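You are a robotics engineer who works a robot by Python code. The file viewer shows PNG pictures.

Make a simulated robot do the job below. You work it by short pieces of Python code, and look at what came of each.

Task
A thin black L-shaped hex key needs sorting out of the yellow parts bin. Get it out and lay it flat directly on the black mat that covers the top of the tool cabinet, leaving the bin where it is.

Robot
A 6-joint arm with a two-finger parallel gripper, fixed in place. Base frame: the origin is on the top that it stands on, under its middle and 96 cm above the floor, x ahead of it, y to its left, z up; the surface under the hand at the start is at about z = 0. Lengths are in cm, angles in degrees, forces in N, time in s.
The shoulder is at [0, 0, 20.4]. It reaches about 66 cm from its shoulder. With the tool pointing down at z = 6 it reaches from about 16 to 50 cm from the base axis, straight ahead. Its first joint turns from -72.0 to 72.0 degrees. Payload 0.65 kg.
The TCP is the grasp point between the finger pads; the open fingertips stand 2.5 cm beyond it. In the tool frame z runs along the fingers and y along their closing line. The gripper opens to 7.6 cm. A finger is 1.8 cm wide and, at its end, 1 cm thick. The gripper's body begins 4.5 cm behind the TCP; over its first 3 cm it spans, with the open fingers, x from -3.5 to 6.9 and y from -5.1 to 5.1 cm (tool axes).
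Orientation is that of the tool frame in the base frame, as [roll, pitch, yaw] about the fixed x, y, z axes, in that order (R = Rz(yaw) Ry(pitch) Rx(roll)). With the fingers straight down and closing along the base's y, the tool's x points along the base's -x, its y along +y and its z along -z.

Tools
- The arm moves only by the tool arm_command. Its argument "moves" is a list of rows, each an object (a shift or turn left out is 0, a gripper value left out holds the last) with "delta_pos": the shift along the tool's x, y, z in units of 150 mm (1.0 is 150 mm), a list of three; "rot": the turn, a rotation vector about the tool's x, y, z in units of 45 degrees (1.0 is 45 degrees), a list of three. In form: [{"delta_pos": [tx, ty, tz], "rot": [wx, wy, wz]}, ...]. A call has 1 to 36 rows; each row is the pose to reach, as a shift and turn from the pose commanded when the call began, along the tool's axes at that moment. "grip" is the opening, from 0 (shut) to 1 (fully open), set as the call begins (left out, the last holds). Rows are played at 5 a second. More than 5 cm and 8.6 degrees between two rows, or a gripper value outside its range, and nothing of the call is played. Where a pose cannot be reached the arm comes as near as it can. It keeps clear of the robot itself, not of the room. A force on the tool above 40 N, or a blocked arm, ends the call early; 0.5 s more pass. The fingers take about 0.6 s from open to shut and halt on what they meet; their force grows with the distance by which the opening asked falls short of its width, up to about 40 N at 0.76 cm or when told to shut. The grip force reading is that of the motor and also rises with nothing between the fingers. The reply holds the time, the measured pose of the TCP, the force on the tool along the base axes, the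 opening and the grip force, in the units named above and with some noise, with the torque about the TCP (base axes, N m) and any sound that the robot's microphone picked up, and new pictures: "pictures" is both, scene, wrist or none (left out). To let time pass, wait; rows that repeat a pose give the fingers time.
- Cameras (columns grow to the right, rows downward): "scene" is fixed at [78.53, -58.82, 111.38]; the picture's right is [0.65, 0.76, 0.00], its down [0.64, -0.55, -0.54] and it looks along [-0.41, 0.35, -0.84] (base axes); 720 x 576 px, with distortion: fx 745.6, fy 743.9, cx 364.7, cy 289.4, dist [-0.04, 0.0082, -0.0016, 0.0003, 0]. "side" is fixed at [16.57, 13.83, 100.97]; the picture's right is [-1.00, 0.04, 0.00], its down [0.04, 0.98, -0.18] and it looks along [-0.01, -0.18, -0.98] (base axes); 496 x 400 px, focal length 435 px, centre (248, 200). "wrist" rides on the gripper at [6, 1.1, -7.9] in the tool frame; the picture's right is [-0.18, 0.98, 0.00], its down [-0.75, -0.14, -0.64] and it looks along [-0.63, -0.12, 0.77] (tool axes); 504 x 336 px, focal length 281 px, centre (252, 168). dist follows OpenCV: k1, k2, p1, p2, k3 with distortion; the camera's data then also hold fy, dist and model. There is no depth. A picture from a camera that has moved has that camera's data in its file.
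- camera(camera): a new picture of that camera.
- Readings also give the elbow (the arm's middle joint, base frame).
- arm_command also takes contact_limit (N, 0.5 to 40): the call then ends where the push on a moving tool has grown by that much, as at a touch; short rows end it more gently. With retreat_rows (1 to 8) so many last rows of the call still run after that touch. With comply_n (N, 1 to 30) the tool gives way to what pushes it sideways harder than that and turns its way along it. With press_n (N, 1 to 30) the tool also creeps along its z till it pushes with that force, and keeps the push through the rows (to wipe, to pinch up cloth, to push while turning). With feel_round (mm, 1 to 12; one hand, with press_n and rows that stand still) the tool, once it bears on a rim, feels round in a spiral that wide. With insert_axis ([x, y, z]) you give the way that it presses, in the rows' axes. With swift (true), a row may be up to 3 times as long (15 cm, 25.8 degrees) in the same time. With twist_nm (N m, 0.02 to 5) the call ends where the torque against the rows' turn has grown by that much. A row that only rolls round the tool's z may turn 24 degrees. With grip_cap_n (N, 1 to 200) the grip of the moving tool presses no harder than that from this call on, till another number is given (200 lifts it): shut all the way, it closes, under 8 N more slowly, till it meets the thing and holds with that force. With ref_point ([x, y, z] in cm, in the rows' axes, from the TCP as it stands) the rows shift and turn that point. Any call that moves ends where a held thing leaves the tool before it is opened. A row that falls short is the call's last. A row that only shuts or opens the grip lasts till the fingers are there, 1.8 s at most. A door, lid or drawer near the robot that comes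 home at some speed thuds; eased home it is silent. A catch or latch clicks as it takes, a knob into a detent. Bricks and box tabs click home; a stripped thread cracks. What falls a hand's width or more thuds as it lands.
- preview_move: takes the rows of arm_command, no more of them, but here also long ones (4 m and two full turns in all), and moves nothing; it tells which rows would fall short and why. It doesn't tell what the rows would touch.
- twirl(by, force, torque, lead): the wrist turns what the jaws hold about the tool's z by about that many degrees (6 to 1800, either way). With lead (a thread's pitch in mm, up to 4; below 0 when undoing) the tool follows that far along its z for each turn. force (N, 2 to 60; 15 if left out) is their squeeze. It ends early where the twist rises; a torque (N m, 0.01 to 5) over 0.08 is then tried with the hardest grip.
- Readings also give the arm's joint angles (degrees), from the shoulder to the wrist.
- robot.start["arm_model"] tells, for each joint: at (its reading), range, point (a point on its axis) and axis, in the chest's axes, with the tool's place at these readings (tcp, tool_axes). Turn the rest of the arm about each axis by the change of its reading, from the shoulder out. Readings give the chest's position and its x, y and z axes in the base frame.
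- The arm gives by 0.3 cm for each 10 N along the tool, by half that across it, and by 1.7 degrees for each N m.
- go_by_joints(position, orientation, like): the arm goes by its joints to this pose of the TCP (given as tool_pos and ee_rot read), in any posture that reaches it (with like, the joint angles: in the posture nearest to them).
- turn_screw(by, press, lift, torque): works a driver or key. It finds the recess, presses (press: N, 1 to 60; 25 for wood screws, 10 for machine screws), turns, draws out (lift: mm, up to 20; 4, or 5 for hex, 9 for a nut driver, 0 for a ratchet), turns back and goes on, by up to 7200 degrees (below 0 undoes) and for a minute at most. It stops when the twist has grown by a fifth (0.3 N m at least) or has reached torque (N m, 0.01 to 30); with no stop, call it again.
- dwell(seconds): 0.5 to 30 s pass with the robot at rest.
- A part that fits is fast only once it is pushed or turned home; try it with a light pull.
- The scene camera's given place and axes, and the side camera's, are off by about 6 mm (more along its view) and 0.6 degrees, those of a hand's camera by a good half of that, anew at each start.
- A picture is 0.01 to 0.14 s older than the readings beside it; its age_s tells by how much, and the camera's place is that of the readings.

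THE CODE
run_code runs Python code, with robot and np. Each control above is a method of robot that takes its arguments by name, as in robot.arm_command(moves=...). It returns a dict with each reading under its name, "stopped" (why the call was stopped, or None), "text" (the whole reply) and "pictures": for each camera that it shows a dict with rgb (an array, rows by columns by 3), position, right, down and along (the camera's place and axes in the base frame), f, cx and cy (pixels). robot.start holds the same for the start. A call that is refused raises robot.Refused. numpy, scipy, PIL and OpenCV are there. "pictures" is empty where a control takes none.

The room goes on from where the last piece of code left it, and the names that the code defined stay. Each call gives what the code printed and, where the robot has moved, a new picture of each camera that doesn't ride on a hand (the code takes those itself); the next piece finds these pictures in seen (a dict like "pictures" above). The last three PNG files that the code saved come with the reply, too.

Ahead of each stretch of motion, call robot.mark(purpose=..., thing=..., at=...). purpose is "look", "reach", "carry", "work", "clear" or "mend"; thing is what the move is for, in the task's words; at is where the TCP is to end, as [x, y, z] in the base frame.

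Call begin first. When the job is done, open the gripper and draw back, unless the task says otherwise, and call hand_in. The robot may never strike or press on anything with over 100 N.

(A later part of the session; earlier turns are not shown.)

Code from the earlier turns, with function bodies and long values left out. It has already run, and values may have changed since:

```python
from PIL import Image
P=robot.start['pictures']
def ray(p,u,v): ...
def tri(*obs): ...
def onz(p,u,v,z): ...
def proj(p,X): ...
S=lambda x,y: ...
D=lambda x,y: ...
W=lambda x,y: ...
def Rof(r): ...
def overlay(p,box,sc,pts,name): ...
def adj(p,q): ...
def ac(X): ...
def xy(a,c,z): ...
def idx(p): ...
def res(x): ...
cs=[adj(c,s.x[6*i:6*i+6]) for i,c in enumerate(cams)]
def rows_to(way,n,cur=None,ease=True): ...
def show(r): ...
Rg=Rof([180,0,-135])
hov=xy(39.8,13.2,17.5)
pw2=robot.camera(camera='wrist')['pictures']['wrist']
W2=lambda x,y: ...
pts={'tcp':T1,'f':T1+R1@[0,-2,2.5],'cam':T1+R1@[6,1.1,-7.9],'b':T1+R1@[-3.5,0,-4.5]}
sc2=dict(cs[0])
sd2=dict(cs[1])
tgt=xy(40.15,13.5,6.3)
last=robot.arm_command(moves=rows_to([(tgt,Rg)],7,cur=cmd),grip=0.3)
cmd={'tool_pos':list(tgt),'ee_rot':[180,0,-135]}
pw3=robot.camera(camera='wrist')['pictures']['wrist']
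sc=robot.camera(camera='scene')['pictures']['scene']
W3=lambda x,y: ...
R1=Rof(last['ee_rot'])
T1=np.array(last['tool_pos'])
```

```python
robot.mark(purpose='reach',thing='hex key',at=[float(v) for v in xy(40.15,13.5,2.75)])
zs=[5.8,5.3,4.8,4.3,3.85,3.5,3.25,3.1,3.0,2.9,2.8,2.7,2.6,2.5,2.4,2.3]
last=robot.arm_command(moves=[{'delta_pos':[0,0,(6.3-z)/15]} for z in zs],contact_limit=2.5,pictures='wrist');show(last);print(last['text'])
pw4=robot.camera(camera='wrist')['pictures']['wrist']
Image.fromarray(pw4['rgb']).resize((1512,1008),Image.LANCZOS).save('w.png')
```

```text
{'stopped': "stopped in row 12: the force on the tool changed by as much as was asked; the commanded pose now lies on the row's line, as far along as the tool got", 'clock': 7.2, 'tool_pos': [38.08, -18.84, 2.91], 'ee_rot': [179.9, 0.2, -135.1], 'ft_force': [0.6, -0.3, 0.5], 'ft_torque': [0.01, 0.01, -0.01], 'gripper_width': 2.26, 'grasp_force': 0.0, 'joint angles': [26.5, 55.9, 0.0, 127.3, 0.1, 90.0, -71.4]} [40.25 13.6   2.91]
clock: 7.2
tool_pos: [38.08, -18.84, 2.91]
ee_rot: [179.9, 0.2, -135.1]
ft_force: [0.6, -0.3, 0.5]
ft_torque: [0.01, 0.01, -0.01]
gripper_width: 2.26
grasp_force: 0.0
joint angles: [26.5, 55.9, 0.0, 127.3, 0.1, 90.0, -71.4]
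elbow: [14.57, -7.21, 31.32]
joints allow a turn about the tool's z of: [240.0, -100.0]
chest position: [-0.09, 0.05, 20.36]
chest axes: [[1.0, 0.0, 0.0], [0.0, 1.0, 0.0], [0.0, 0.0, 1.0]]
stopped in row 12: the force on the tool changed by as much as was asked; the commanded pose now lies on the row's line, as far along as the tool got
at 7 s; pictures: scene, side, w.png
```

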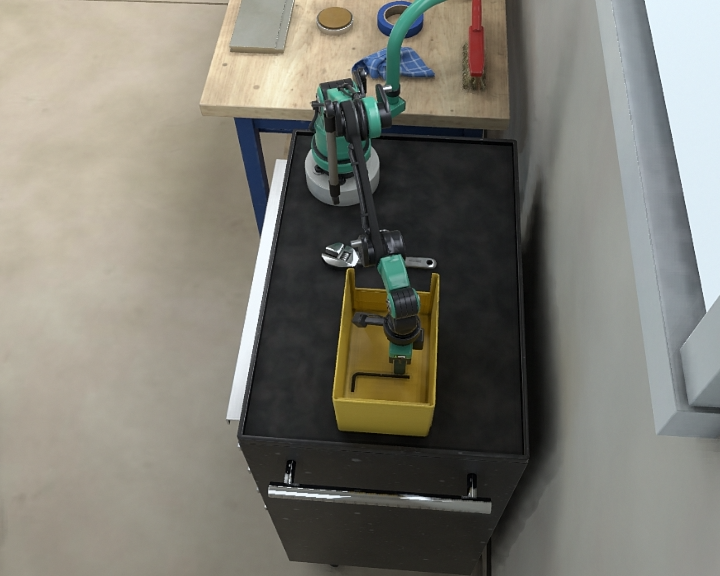

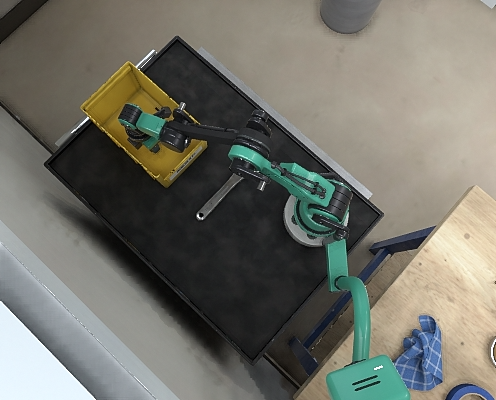

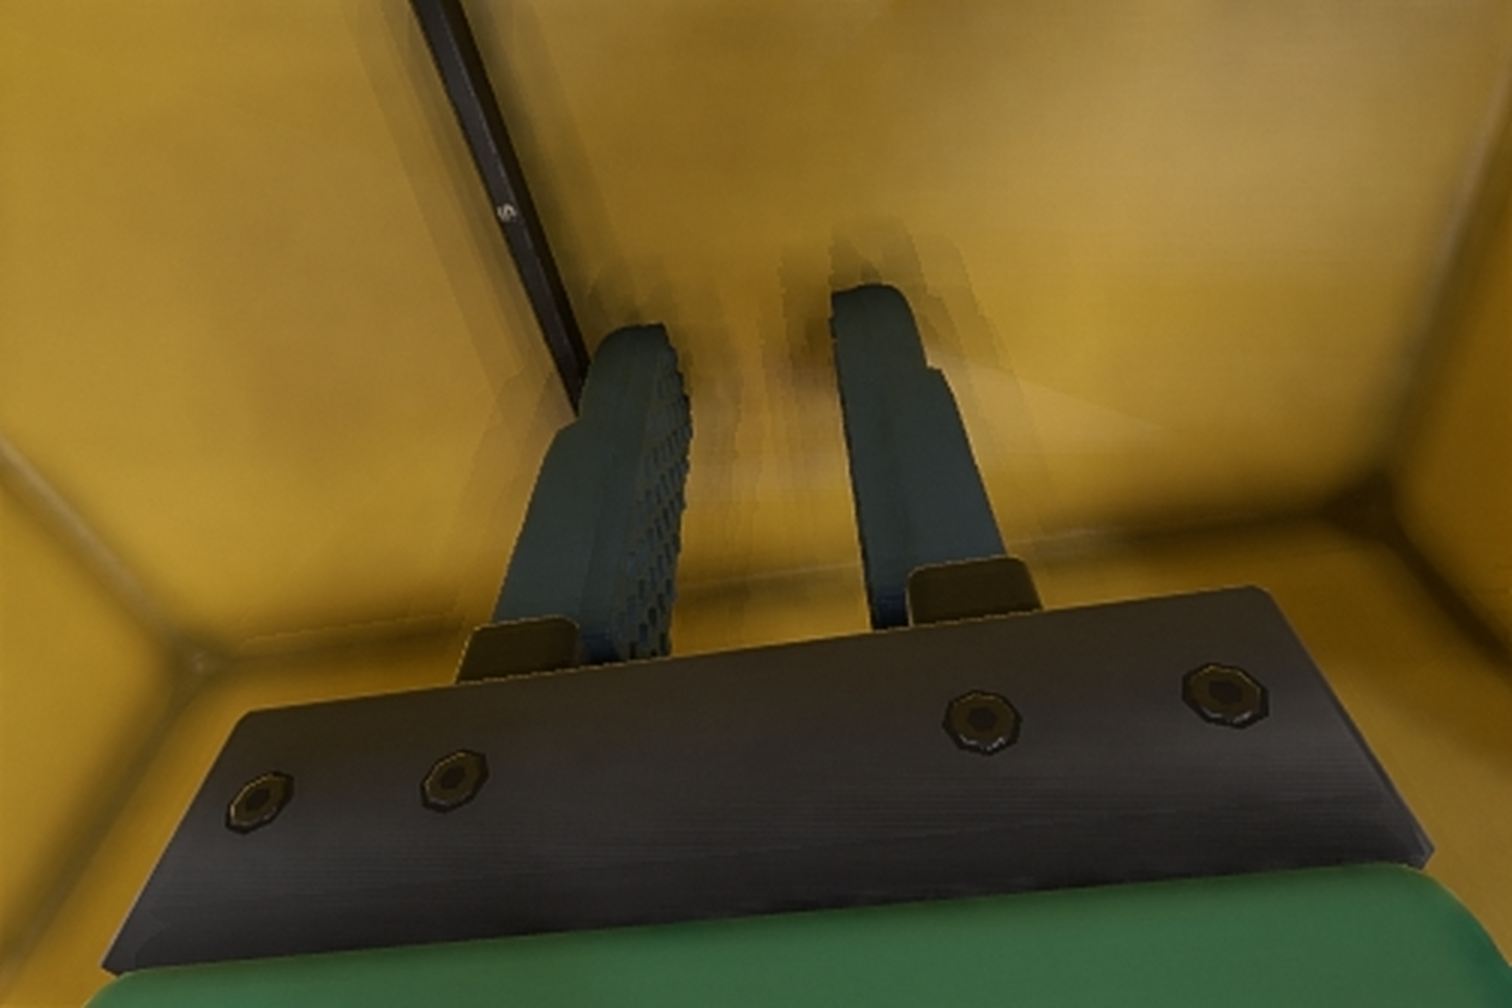

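```python
pw5=robot.camera(camera='wrist')['pictures']['wrist']
sc=robot.camera(camera='scene')['pictures']['scene']
sd=robot.camera(camera='side')['pictures']['side']
Image.fromarray(pw5['rgb']).resize((1512,1008),Image.LANCZOS).save('w.png')
Image.fromarray(sc['rgb'][250:440,320:460]).resize((840,1140),Image.LANCZOS).save('a.png')
Image.fromarray(sd['rgb'][50:200,70:220]).resize((1050,1050),Image.LANCZOS).save('b.png')
W4=lambda x,y:(pw4,x/3-.5,y/3-.5)
for uv in[(507,212),(434,3),(578,380)]:
    print(uv,ac(onz(*W4(*uv),.6)))
for uv in [(409,377.5),(354,374),(353,391),(416,362),(361.5,358.5)]:
    print(uv,ac(onz(cs[0],*uv,.55)))
```

```text
(507, 212) [42.96 10.71  0.6 ]
(434, 3) [42.89  8.48  0.6 ]
(578, 380) [42.87 13.15  0.6 ]
(409, 377.5) [42.77 15.05  0.55]
(354, 374) [42.81  5.97  0.55]
(353, 391) [45.9   6.07  0.55]
(416, 362) [39.83 16.07  0.55]
(361.5, 358.5) [39.85  6.97  0.55]
at 7 s; pictures: w.png, a.png, b.png
```

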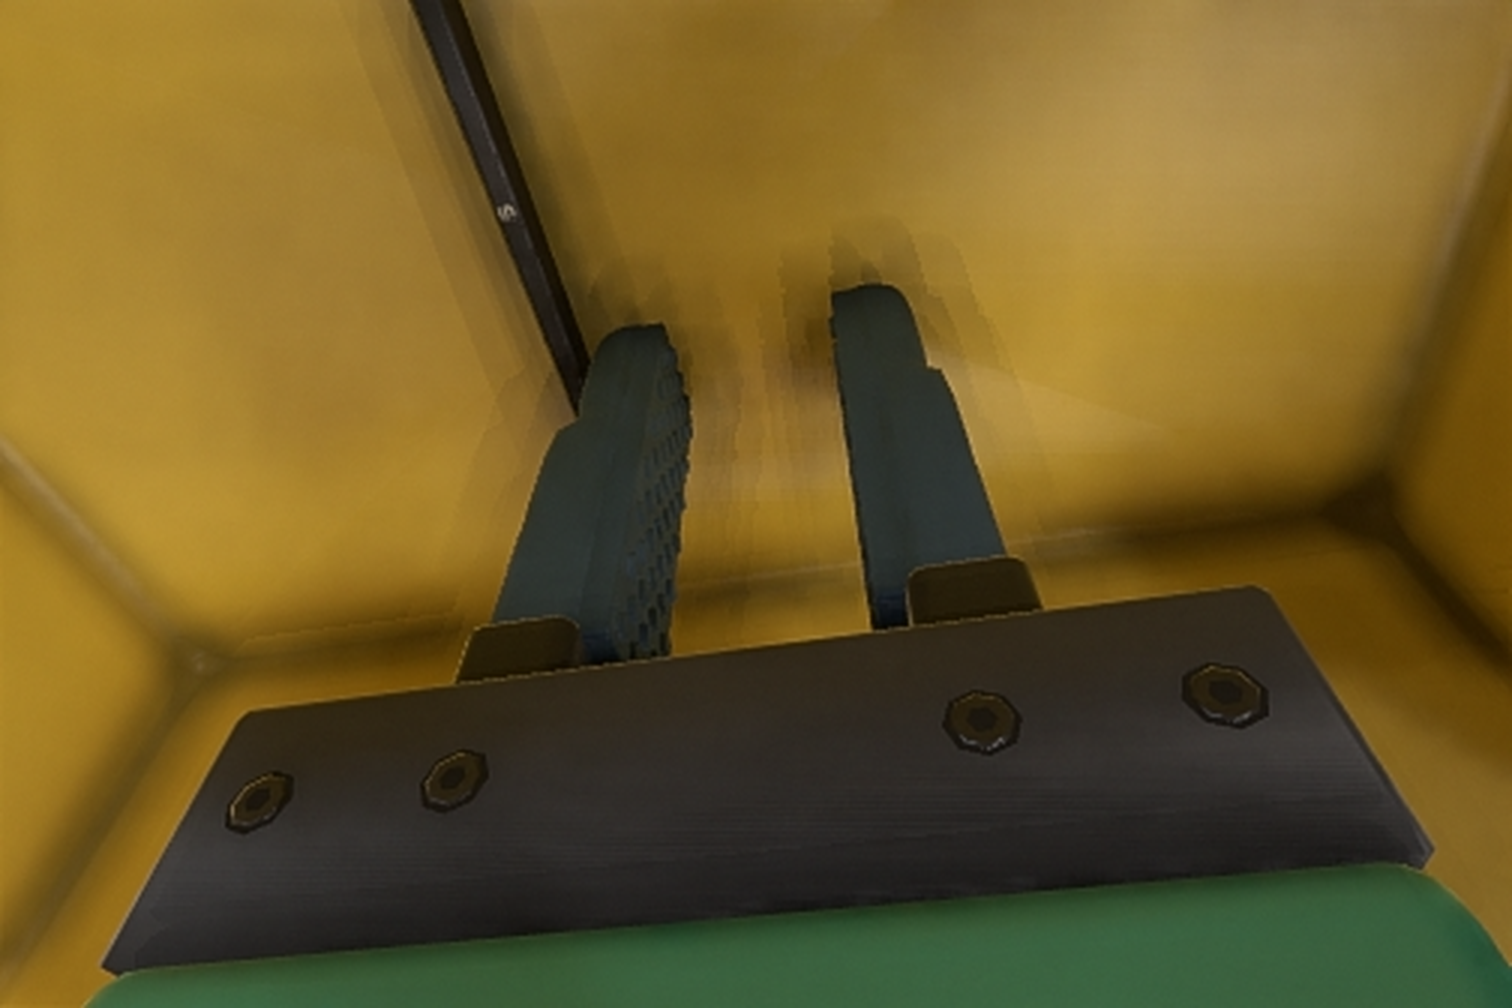

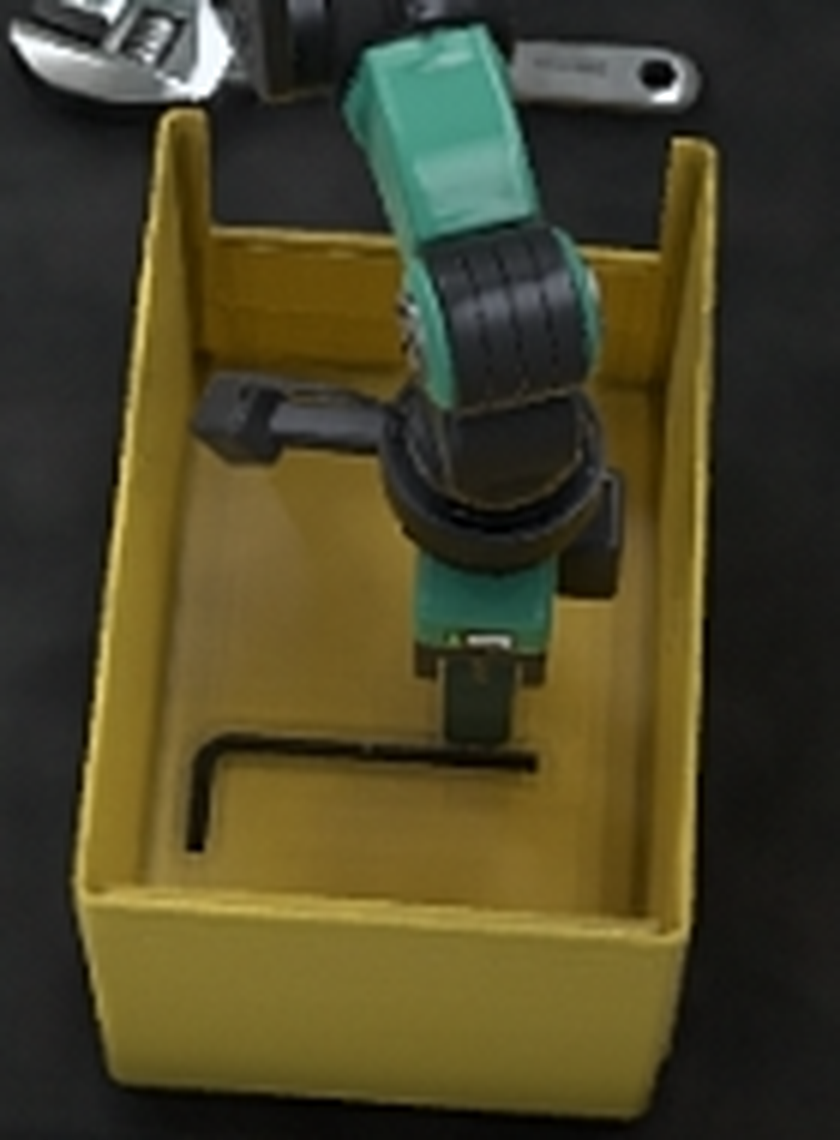

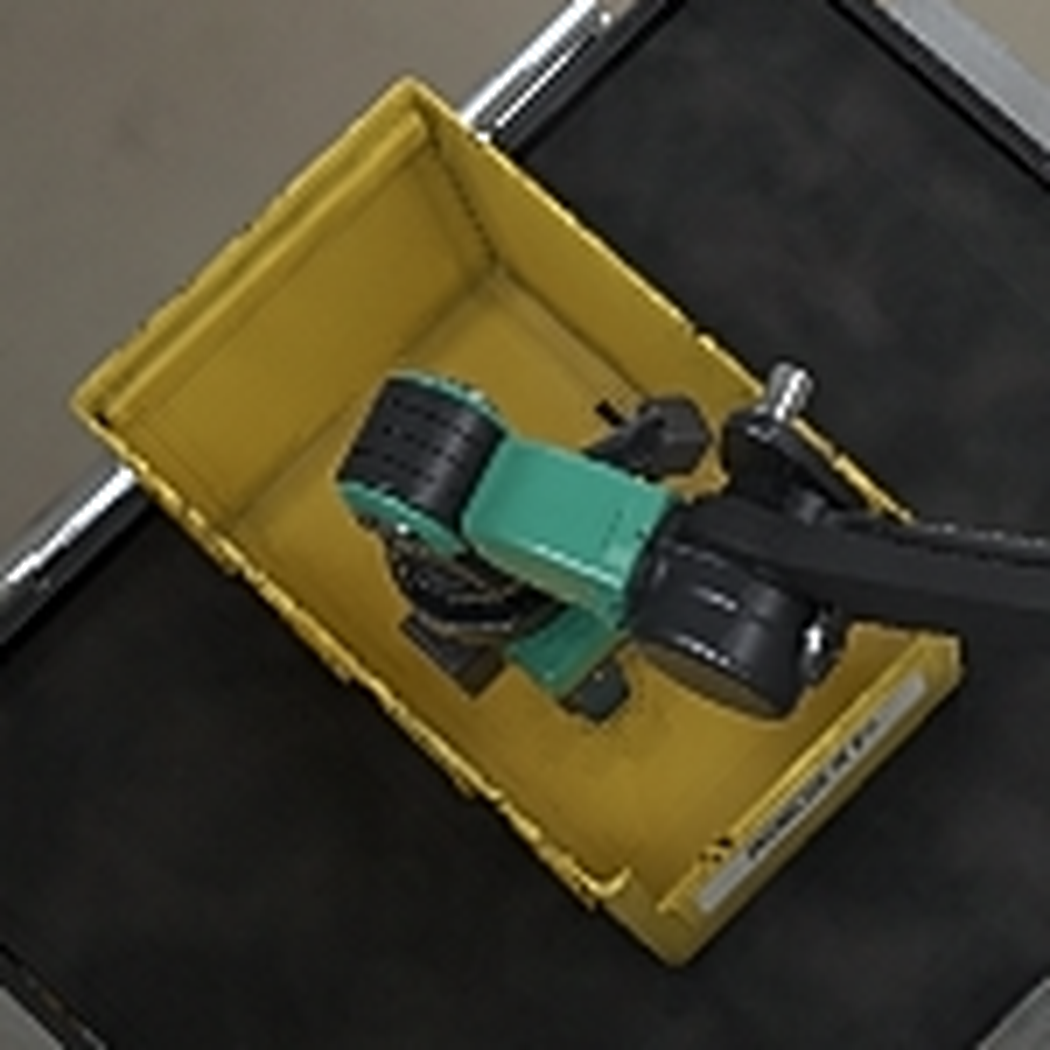

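```python
# tool x = -c, tool y = -a, tool z = down
def rel(da,dc,dz): return {'delta_pos':[-dc/15,-da/15,-dz/15]}
robot.mark(purpose='mend',thing='hex key',at=[float(v) for v in xy(42.9,13.35,2.95)])
path=[(0,0,.6),(.1,0,1.2),(.7,-.05,1.6),(1.5,-.15,1.7),(2.2,-.2,1.55),(2.6,-.25,1.15),(2.65,-.25,.7),(2.65,-.25,.35),(2.65,-.25,.15),(2.65,-.25,.05)]
last=robot.arm_command(moves=[rel(*p) for p in path],contact_limit=4);show(last)
pw6=robot.camera(camera='wrist')['pictures']['wrist']
Image.fromarray(pw6['rgb']).resize((1512,1008),Image.LANCZOS).save('w.png')
```

```text
{'stopped': None, 'clock': 9.9, 'tool_pos': [39.67, -20.88, 3.2], 'ee_rot': [179.9, 0.2, -135.1], 'ft_force': [1.3, 0.8, -0.1], 'ft_torque': [0.0, -0.02, 0.01], 'gripper_width': 2.26, 'grasp_force': 0.1, 'joint angles': [27.7, 61.5, 0.0, 120.5, 0.1, 90.0, -72.7]} [42.82 13.29  3.2 ]
at 10 s; pictures: scene, side, w.png
```

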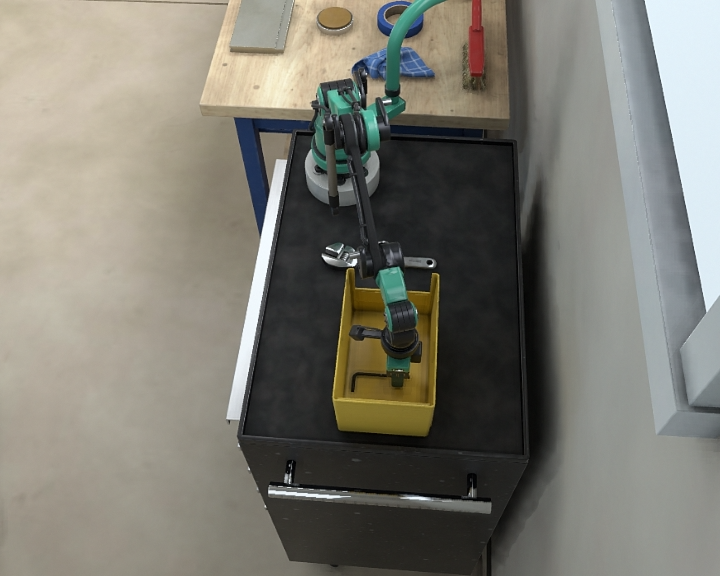

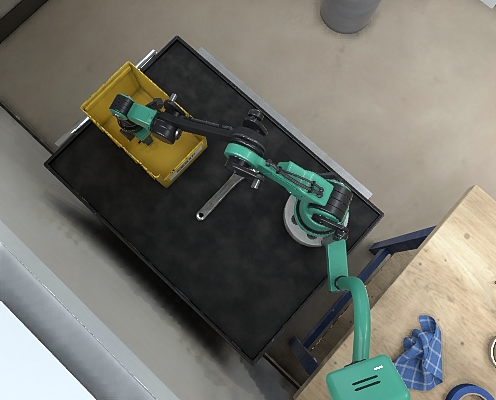

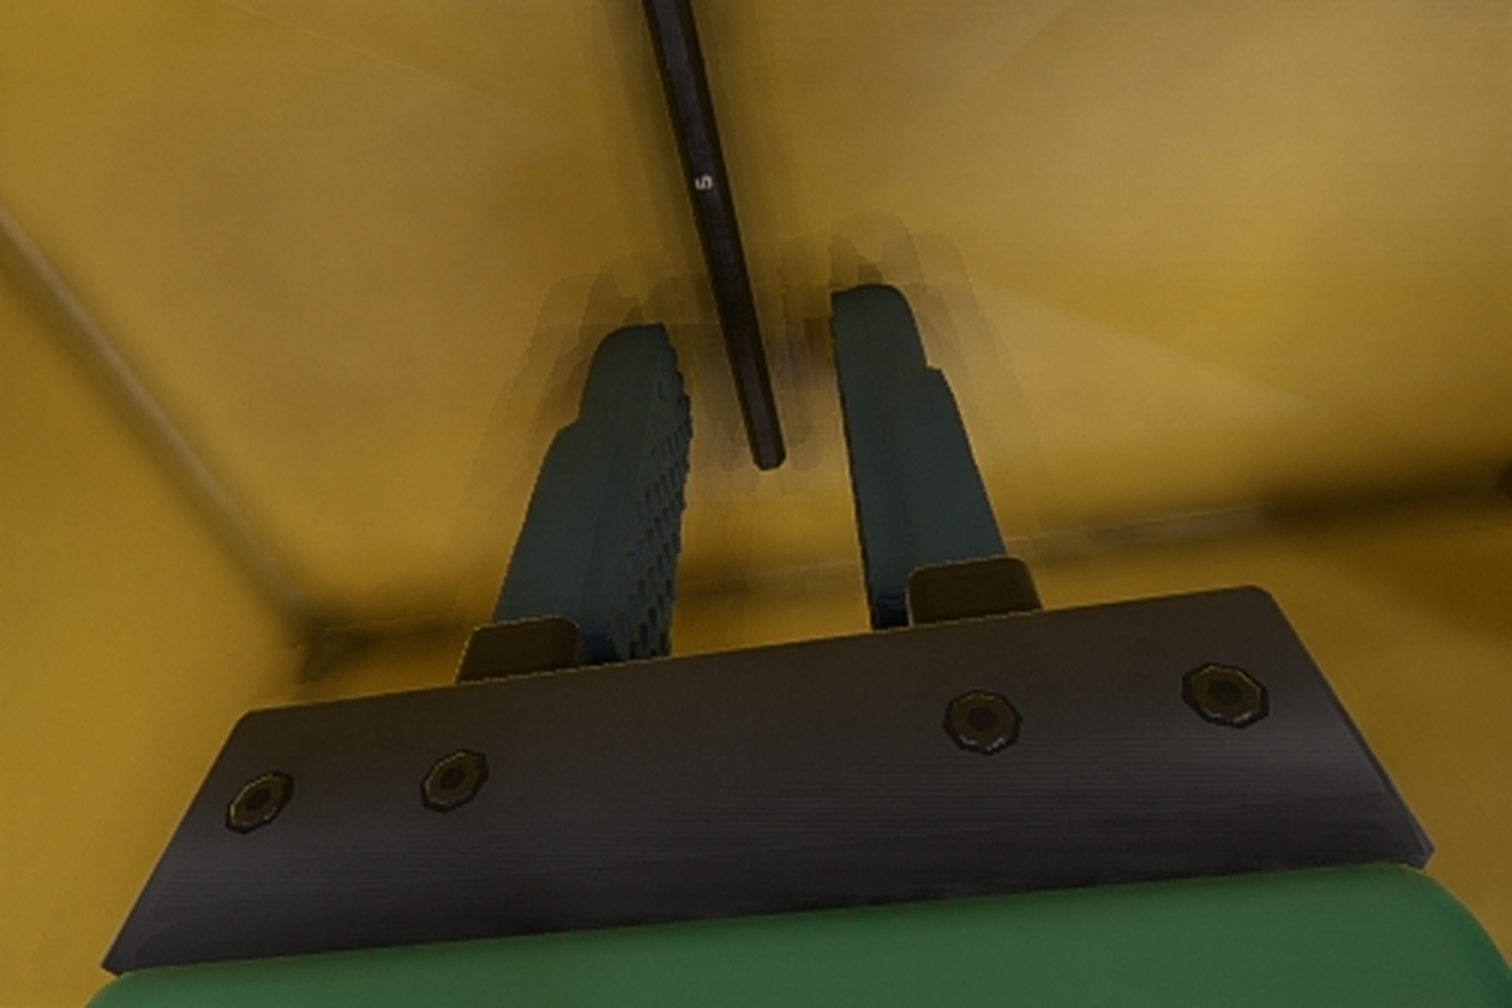

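```python
robot.mark(purpose='reach',thing='hex key',at=[float(v) for v in xy(42.9,13.3,2.85)])
last=robot.arm_command(moves=[rel(.08,0,-d) for d in(.12,.22,.3,.38,.46,.54,.6)],contact_limit=2.5,pictures='wrist');show(last)
p=last['pictures']['wrist'];g=p['rgb'].astype(int)
Image.fromarray(p['rgb']).resize((1008,672),Image.LANCZOS).save('a.png')
# key still between the fingers?  (dark line in row 120 between columns 235 and 272)
row=g[118,235:272].sum(1);print(row)
if row.min()<130 and last['tool_pos'][2]<3.0:
    last=robot.arm_command(moves=[rel(0,0,0)],grip=0,grip_cap_n=20);show(last)
pw7=robot.camera(camera='wrist')['pictures']['wrist']
Image.fromarray(pw7['rgb']).resize((1512,1008),Image.LANCZOS).save('w.png')
```

```text
{'stopped': "stopped in row 4: the force on the tool changed by as much as was asked; the commanded pose now lies on the row's line, as far along as the tool got", 'clock': 11.1, 'tool_pos': [39.72, -21.02, 2.88], 'ee_rot': [180.0, 0.1, -135.0], 'ft_force': [-0.8, 0.0, 0.3], 'ft_torque': [-0.01, 0.02, 0.0], 'gripper_width': 2.26, 'grasp_force': 0.1, 'joint angles': [27.9, 62.3, 0.0, 120.7, 0.1, 90.0, -72.8]} [42.95 13.22  2.88]
[154 150 147 139 125 120 117 105 104 118  54  48  47  72  68  65  70  74
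  65  44  44  47 102 118 118 113 120 130 110 123 119 113 119 114 113 103
 123]
{'stopped': None, 'clock': 12.2, 'tool_pos': [39.68, -21.06, 2.88], 'ee_rot': [180.0, 0.1, -135.0], 'ft_force': [-1.0, 0.3, -0.4], 'ft_torque': [-0.01, 0.01, -0.03], 'gripper_width': 0.48, 'grasp_force': 24.0, 'joint angles': [27.9, 62.2, 0.0, 120.7, 0.1, 90.0, -72.9]} [42.95 13.17  2.88]
at 12 s; pictures: scene, side, a.png, w.png
```

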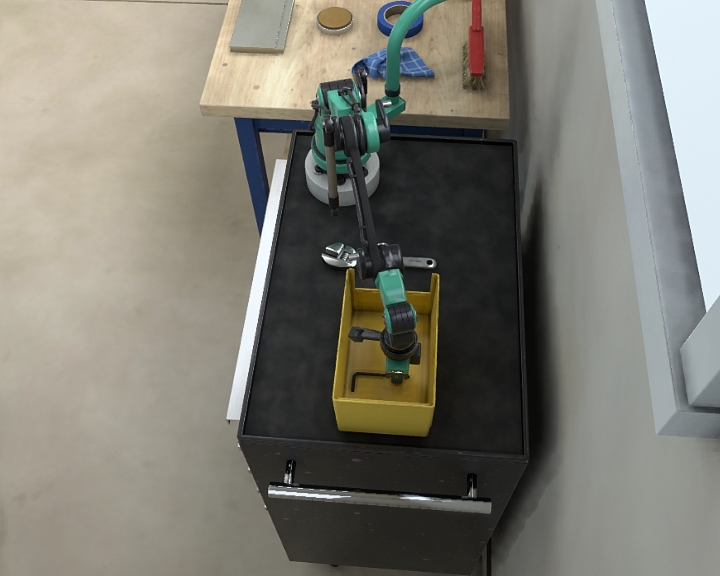

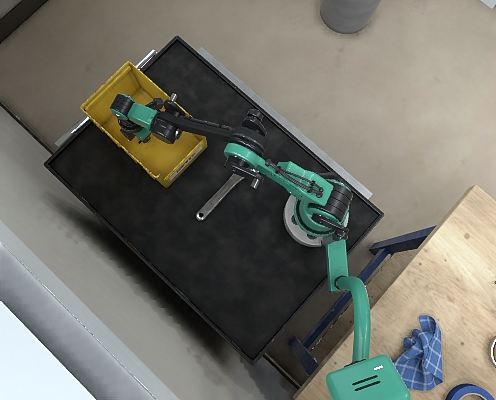

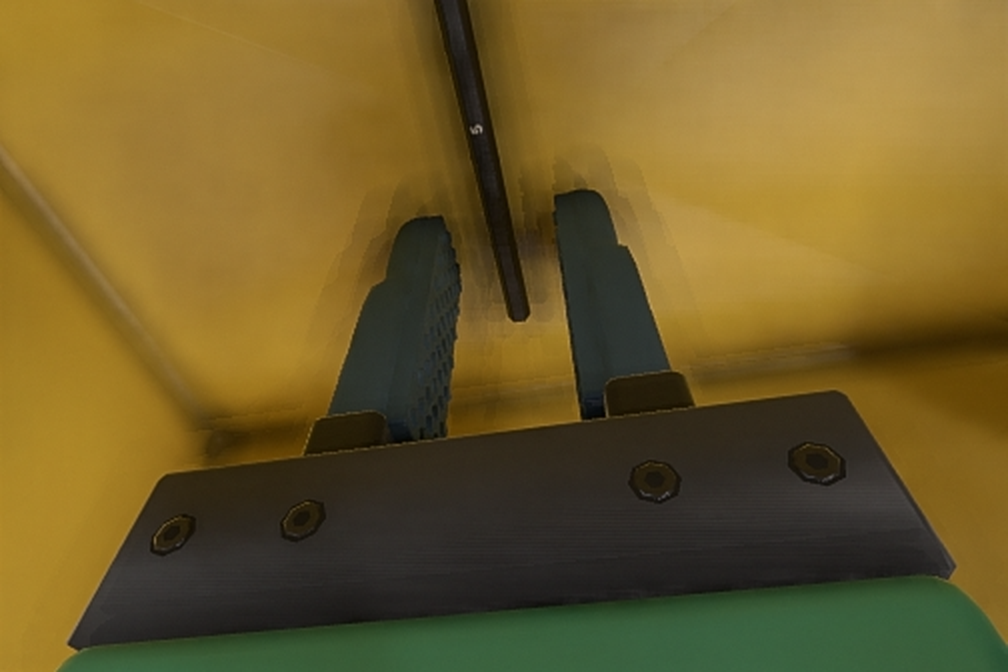

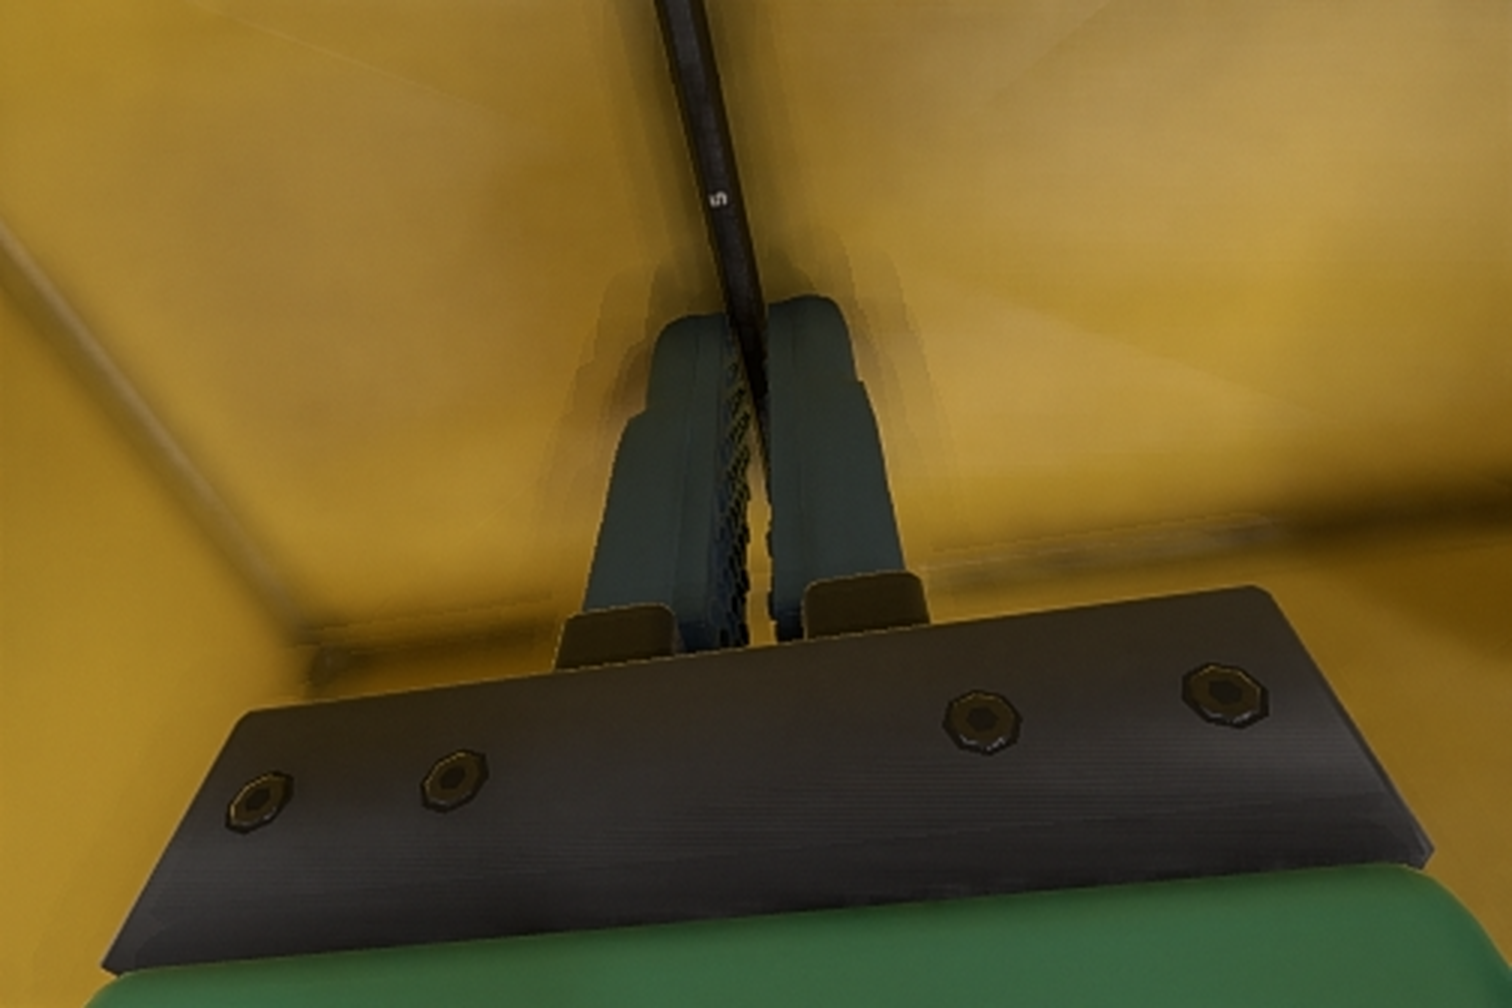

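```python
top=xy(42.6,13.6,18.0)
robot.mark(purpose='carry',thing='hex key',at=[float(v) for v in top])
last=robot.arm_command(moves=rows_to([(xy(42.95,13.5,6),Rg),(top,Rg)],10));show(last)
cmd={'tool_pos':list(top),'ee_rot':[180,0,-135]}
pw8=robot.camera(camera='wrist')['pictures']['wrist']
Image.fromarray(pw8['rgb']).resize((1008,672),Image.LANCZOS).save('w.png')
sc=robot.camera(camera='scene')['pictures']['scene']
Image.fromarray(sc['rgb'][250:440,320:460]).resize((840,1140),Image.LANCZOS).save('a.png')
```

```text
{'stopped': None, 'clock': 14.6, 'tool_pos': [39.6, -20.48, 18.01], 'ee_rot': [180.0, 0.1, -135.0], 'ft_force': [0.2, -0.5, 0.3], 'ft_torque': [0.04, 0.01, 0.01], 'gripper_width': 0.44, 'grasp_force': 20.2, 'joint angles': [27.2, 46.9, 0.0, 88.6, 0.1, 90.0, -72.1]} [42.48 13.52 18.01]
at 15 s; pictures: scene, side, w.png, a.png
```

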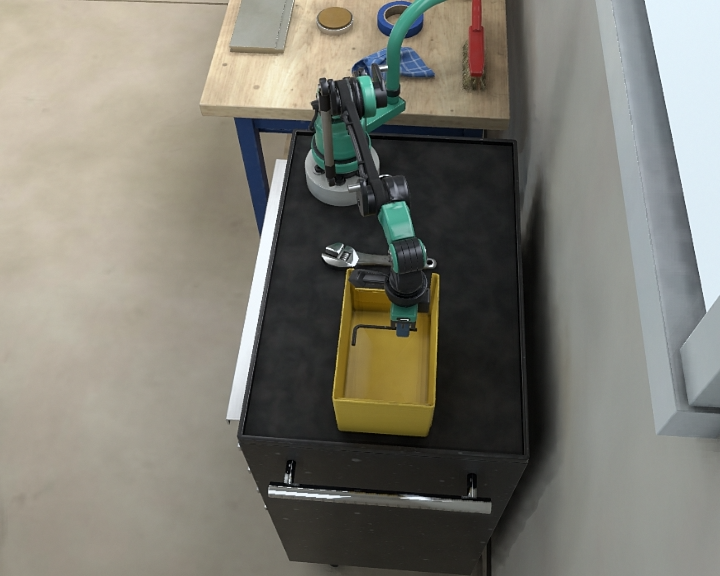

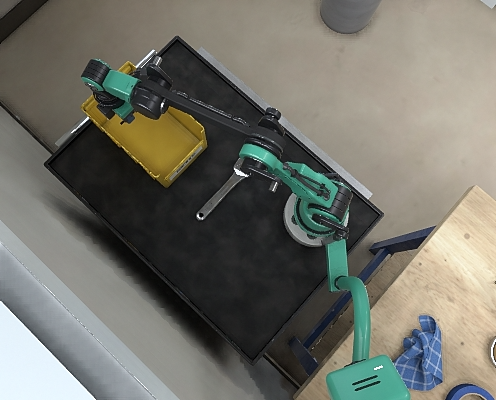

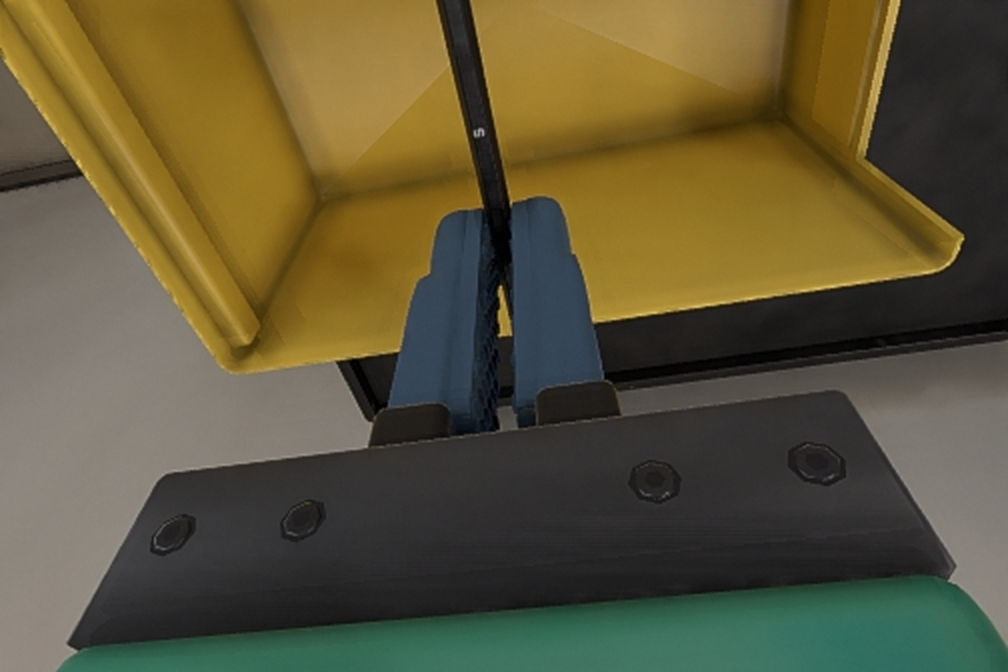

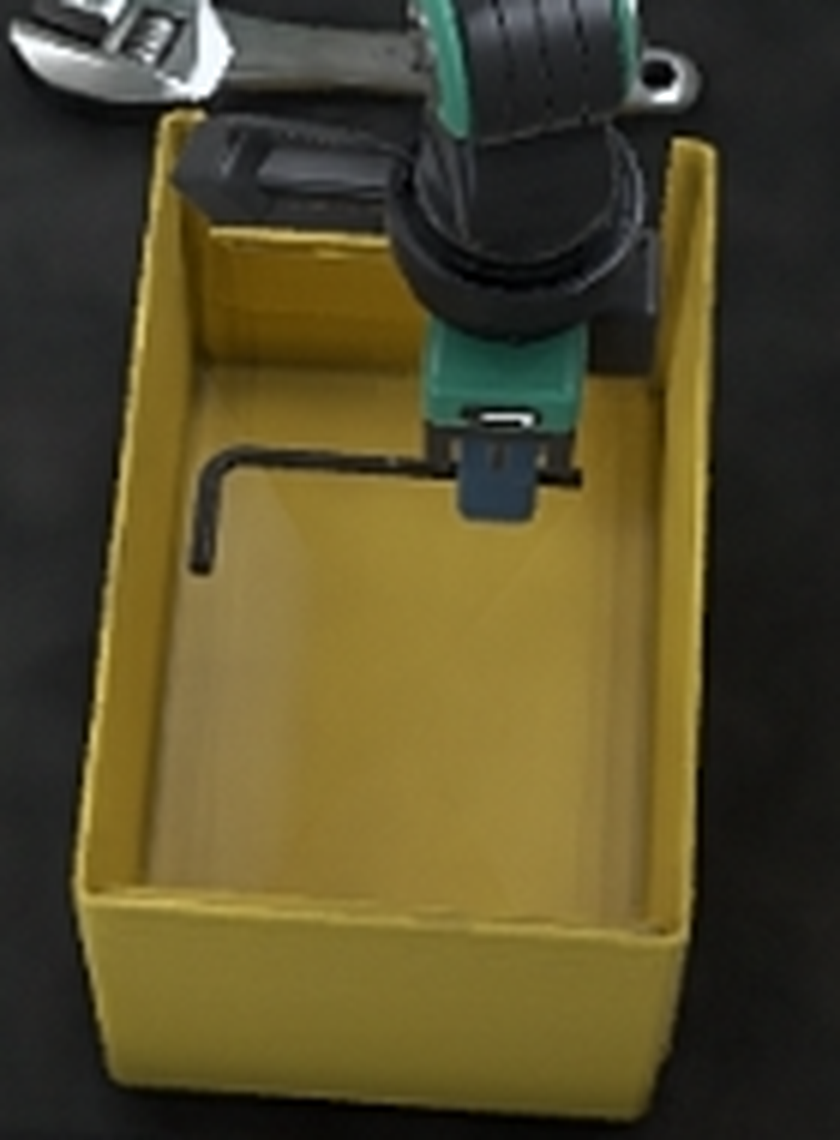

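```python
A,C=24.5,28.5
robot.mark(purpose='carry',thing='hex key',at=[float(v) for v in xy(A,C,2.6)])
way=[(xy(29,24.8,18),Rg),(xy(26.3,27,16.8),Rg),(xy(24.9,28.2,14),Rg),(xy(A,C,10.5),Rg),(xy(A,C,3.7),Rg)]
rows=rows_to(way,20,cur=cmd)
print(robot.preview_move(moves=rows)['text'])
last=robot.arm_command(moves=rows);show(last)
if last['stopped'] is None and last['gripper_width']>.3:
    last=robot.arm_command(moves=[rel(0,0,-d) for d in(.3,.55,.7,.8,.9,1.0,1.1,1.2,1.3,1.4,1.5,1.6)],contact_limit=2.5);show(last)
pw9=robot.camera(camera='wrist')['pictures']['wrist']
Image.fromarray(pw9['rgb']).resize((1008,672),Image.LANCZOS).save('w.png')
sc=robot.camera(camera='scene')['pictures']['scene']
im=sc['rgb'][200:350,400:550];Image.fromarray((255*(im/255.)**.6).astype(np.uint8)).resize((900,900),Image.LANCZOS).save('a.png')
```

```text
every row is in reach
{'stopped': None, 'clock': 18.9, 'tool_pos': [37.54, 2.83, 3.57], 'ee_rot': [180.0, 0.1, -135.0], 'ft_force': [-0.4, -0.2, 0.0], 'ft_torque': [-0.02, 0.0, -0.02], 'gripper_width': 0.44, 'grasp_force': 20.0, 'joint angles': [-4.3, 43.8, 0.0, 136.6, 0.0, 89.9, -40.6]} [24.54 28.55  3.57]
{'stopped': "stopped in row 9: the force on the tool changed by as much as was asked; the commanded pose now lies on the row's line, as far along as the tool got", 'clock': 21.3, 'tool_pos': [37.57, 2.88, 2.5], 'ee_rot': [180.0, 0.1, -135.0], 'ft_force': [0.2, 0.0, 1.3], 'ft_torque': [0.05, 0.02, 0.01], 'gripper_width': 0.44, 'grasp_force': 20.0, 'joint angles': [-4.4, 46.5, 0.0, 138.8, 0.0, 89.9, -40.6]} [24.53 28.6   2.5 ]
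at 21 s; pictures: scene, side, w.png, a.png
```

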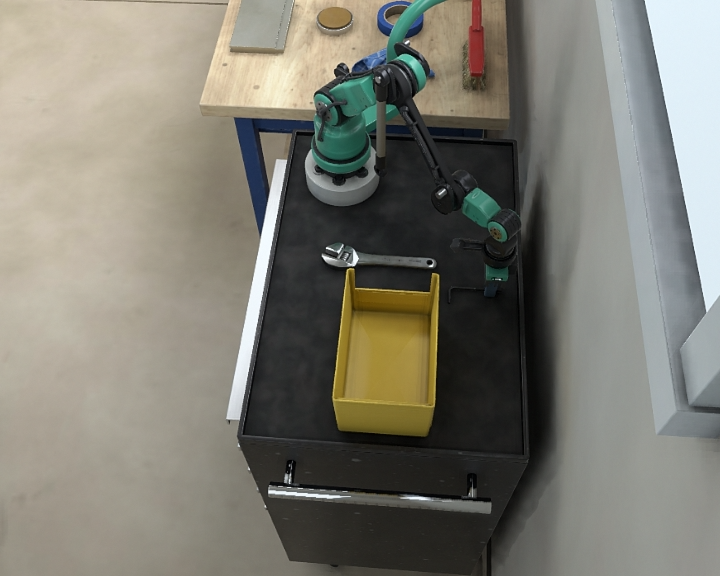

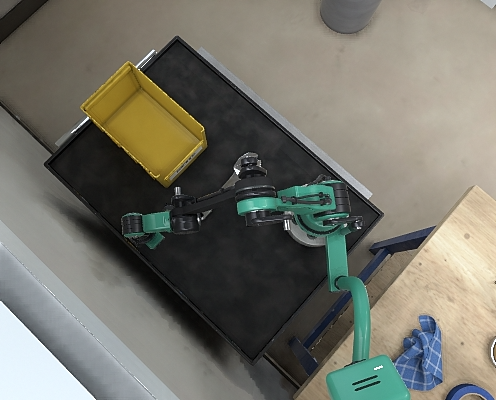

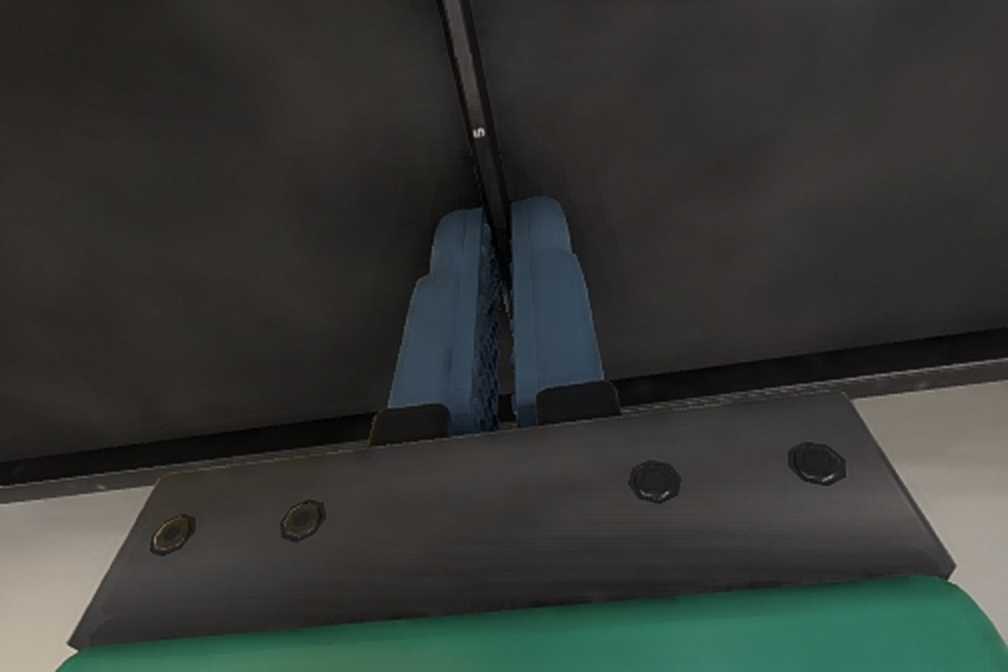

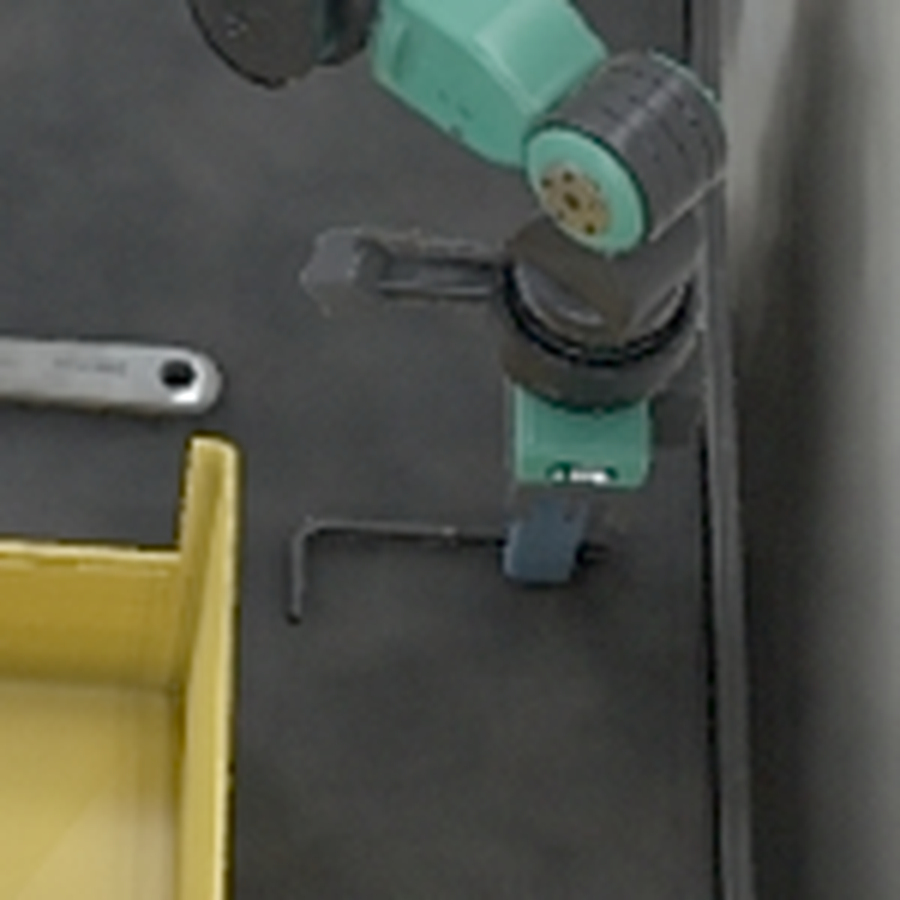

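```python
up=xy(A-1,C-2,18)
robot.mark(purpose='clear',thing='hex key',at=[float(v) for v in up])
last=robot.arm_command(moves=[rel(0,0,0)],grip=0.3);show(last)
last=robot.arm_command(moves=rows_to([(xy(A,C,8),Rg),(up,Rg)],8),grip=1.0);show(last)
pw10=robot.camera(camera='wrist')['pictures']['wrist']
g=lambda im:Image.fromarray((255*(im/255.)**.6).astype(np.uint8))
g(pw10['rgb']).resize((1008,672),Image.LANCZOS).save('w.png')
sc=robot.camera(camera='scene')['pictures']['scene']
g(sc['rgb'][200:350,400:550]).resize((900,900),Image.LANCZOS).save('a.png')
d=np.abs(sc['rgb'].astype(int)-P['scene']['rgb']).sum(2)
Image.fromarray(np.clip(d[220:460,290:540]*2,0,255).astype(np.uint8)).resize((750,720)).save('b.png')
```

```text
{'stopped': None, 'clock': 21.9, 'tool_pos': [37.57, 2.88, 2.5], 'ee_rot': [180.0, 0.1, -135.0], 'ft_force': [-0.6, 1.1, -1.2], 'ft_torque': [-0.01, 0.0, 0.03], 'gripper_width': 2.27, 'grasp_force': 0.0, 'joint angles': [-4.4, 46.5, 0.0, 138.8, 0.0, 89.9, -40.6]} [24.53 28.6   2.5 ]
{'stopped': None, 'clock': 23.7, 'tool_pos': [35.16, 2.1, 18.06], 'ee_rot': [180.0, 0.1, -135.0], 'ft_force': [-0.6, 0.5, -0.5], 'ft_torque': [0.0, 0.01, -0.01], 'gripper_width': 7.59, 'grasp_force': 0.1, 'joint angles': [-3.4, 16.8, 0.0, 104.1, 0.0, 89.9, -41.6]} [23.38 26.35 18.06]
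at 24 s; pictures: scene, side, w.png, a.png, b.png
```

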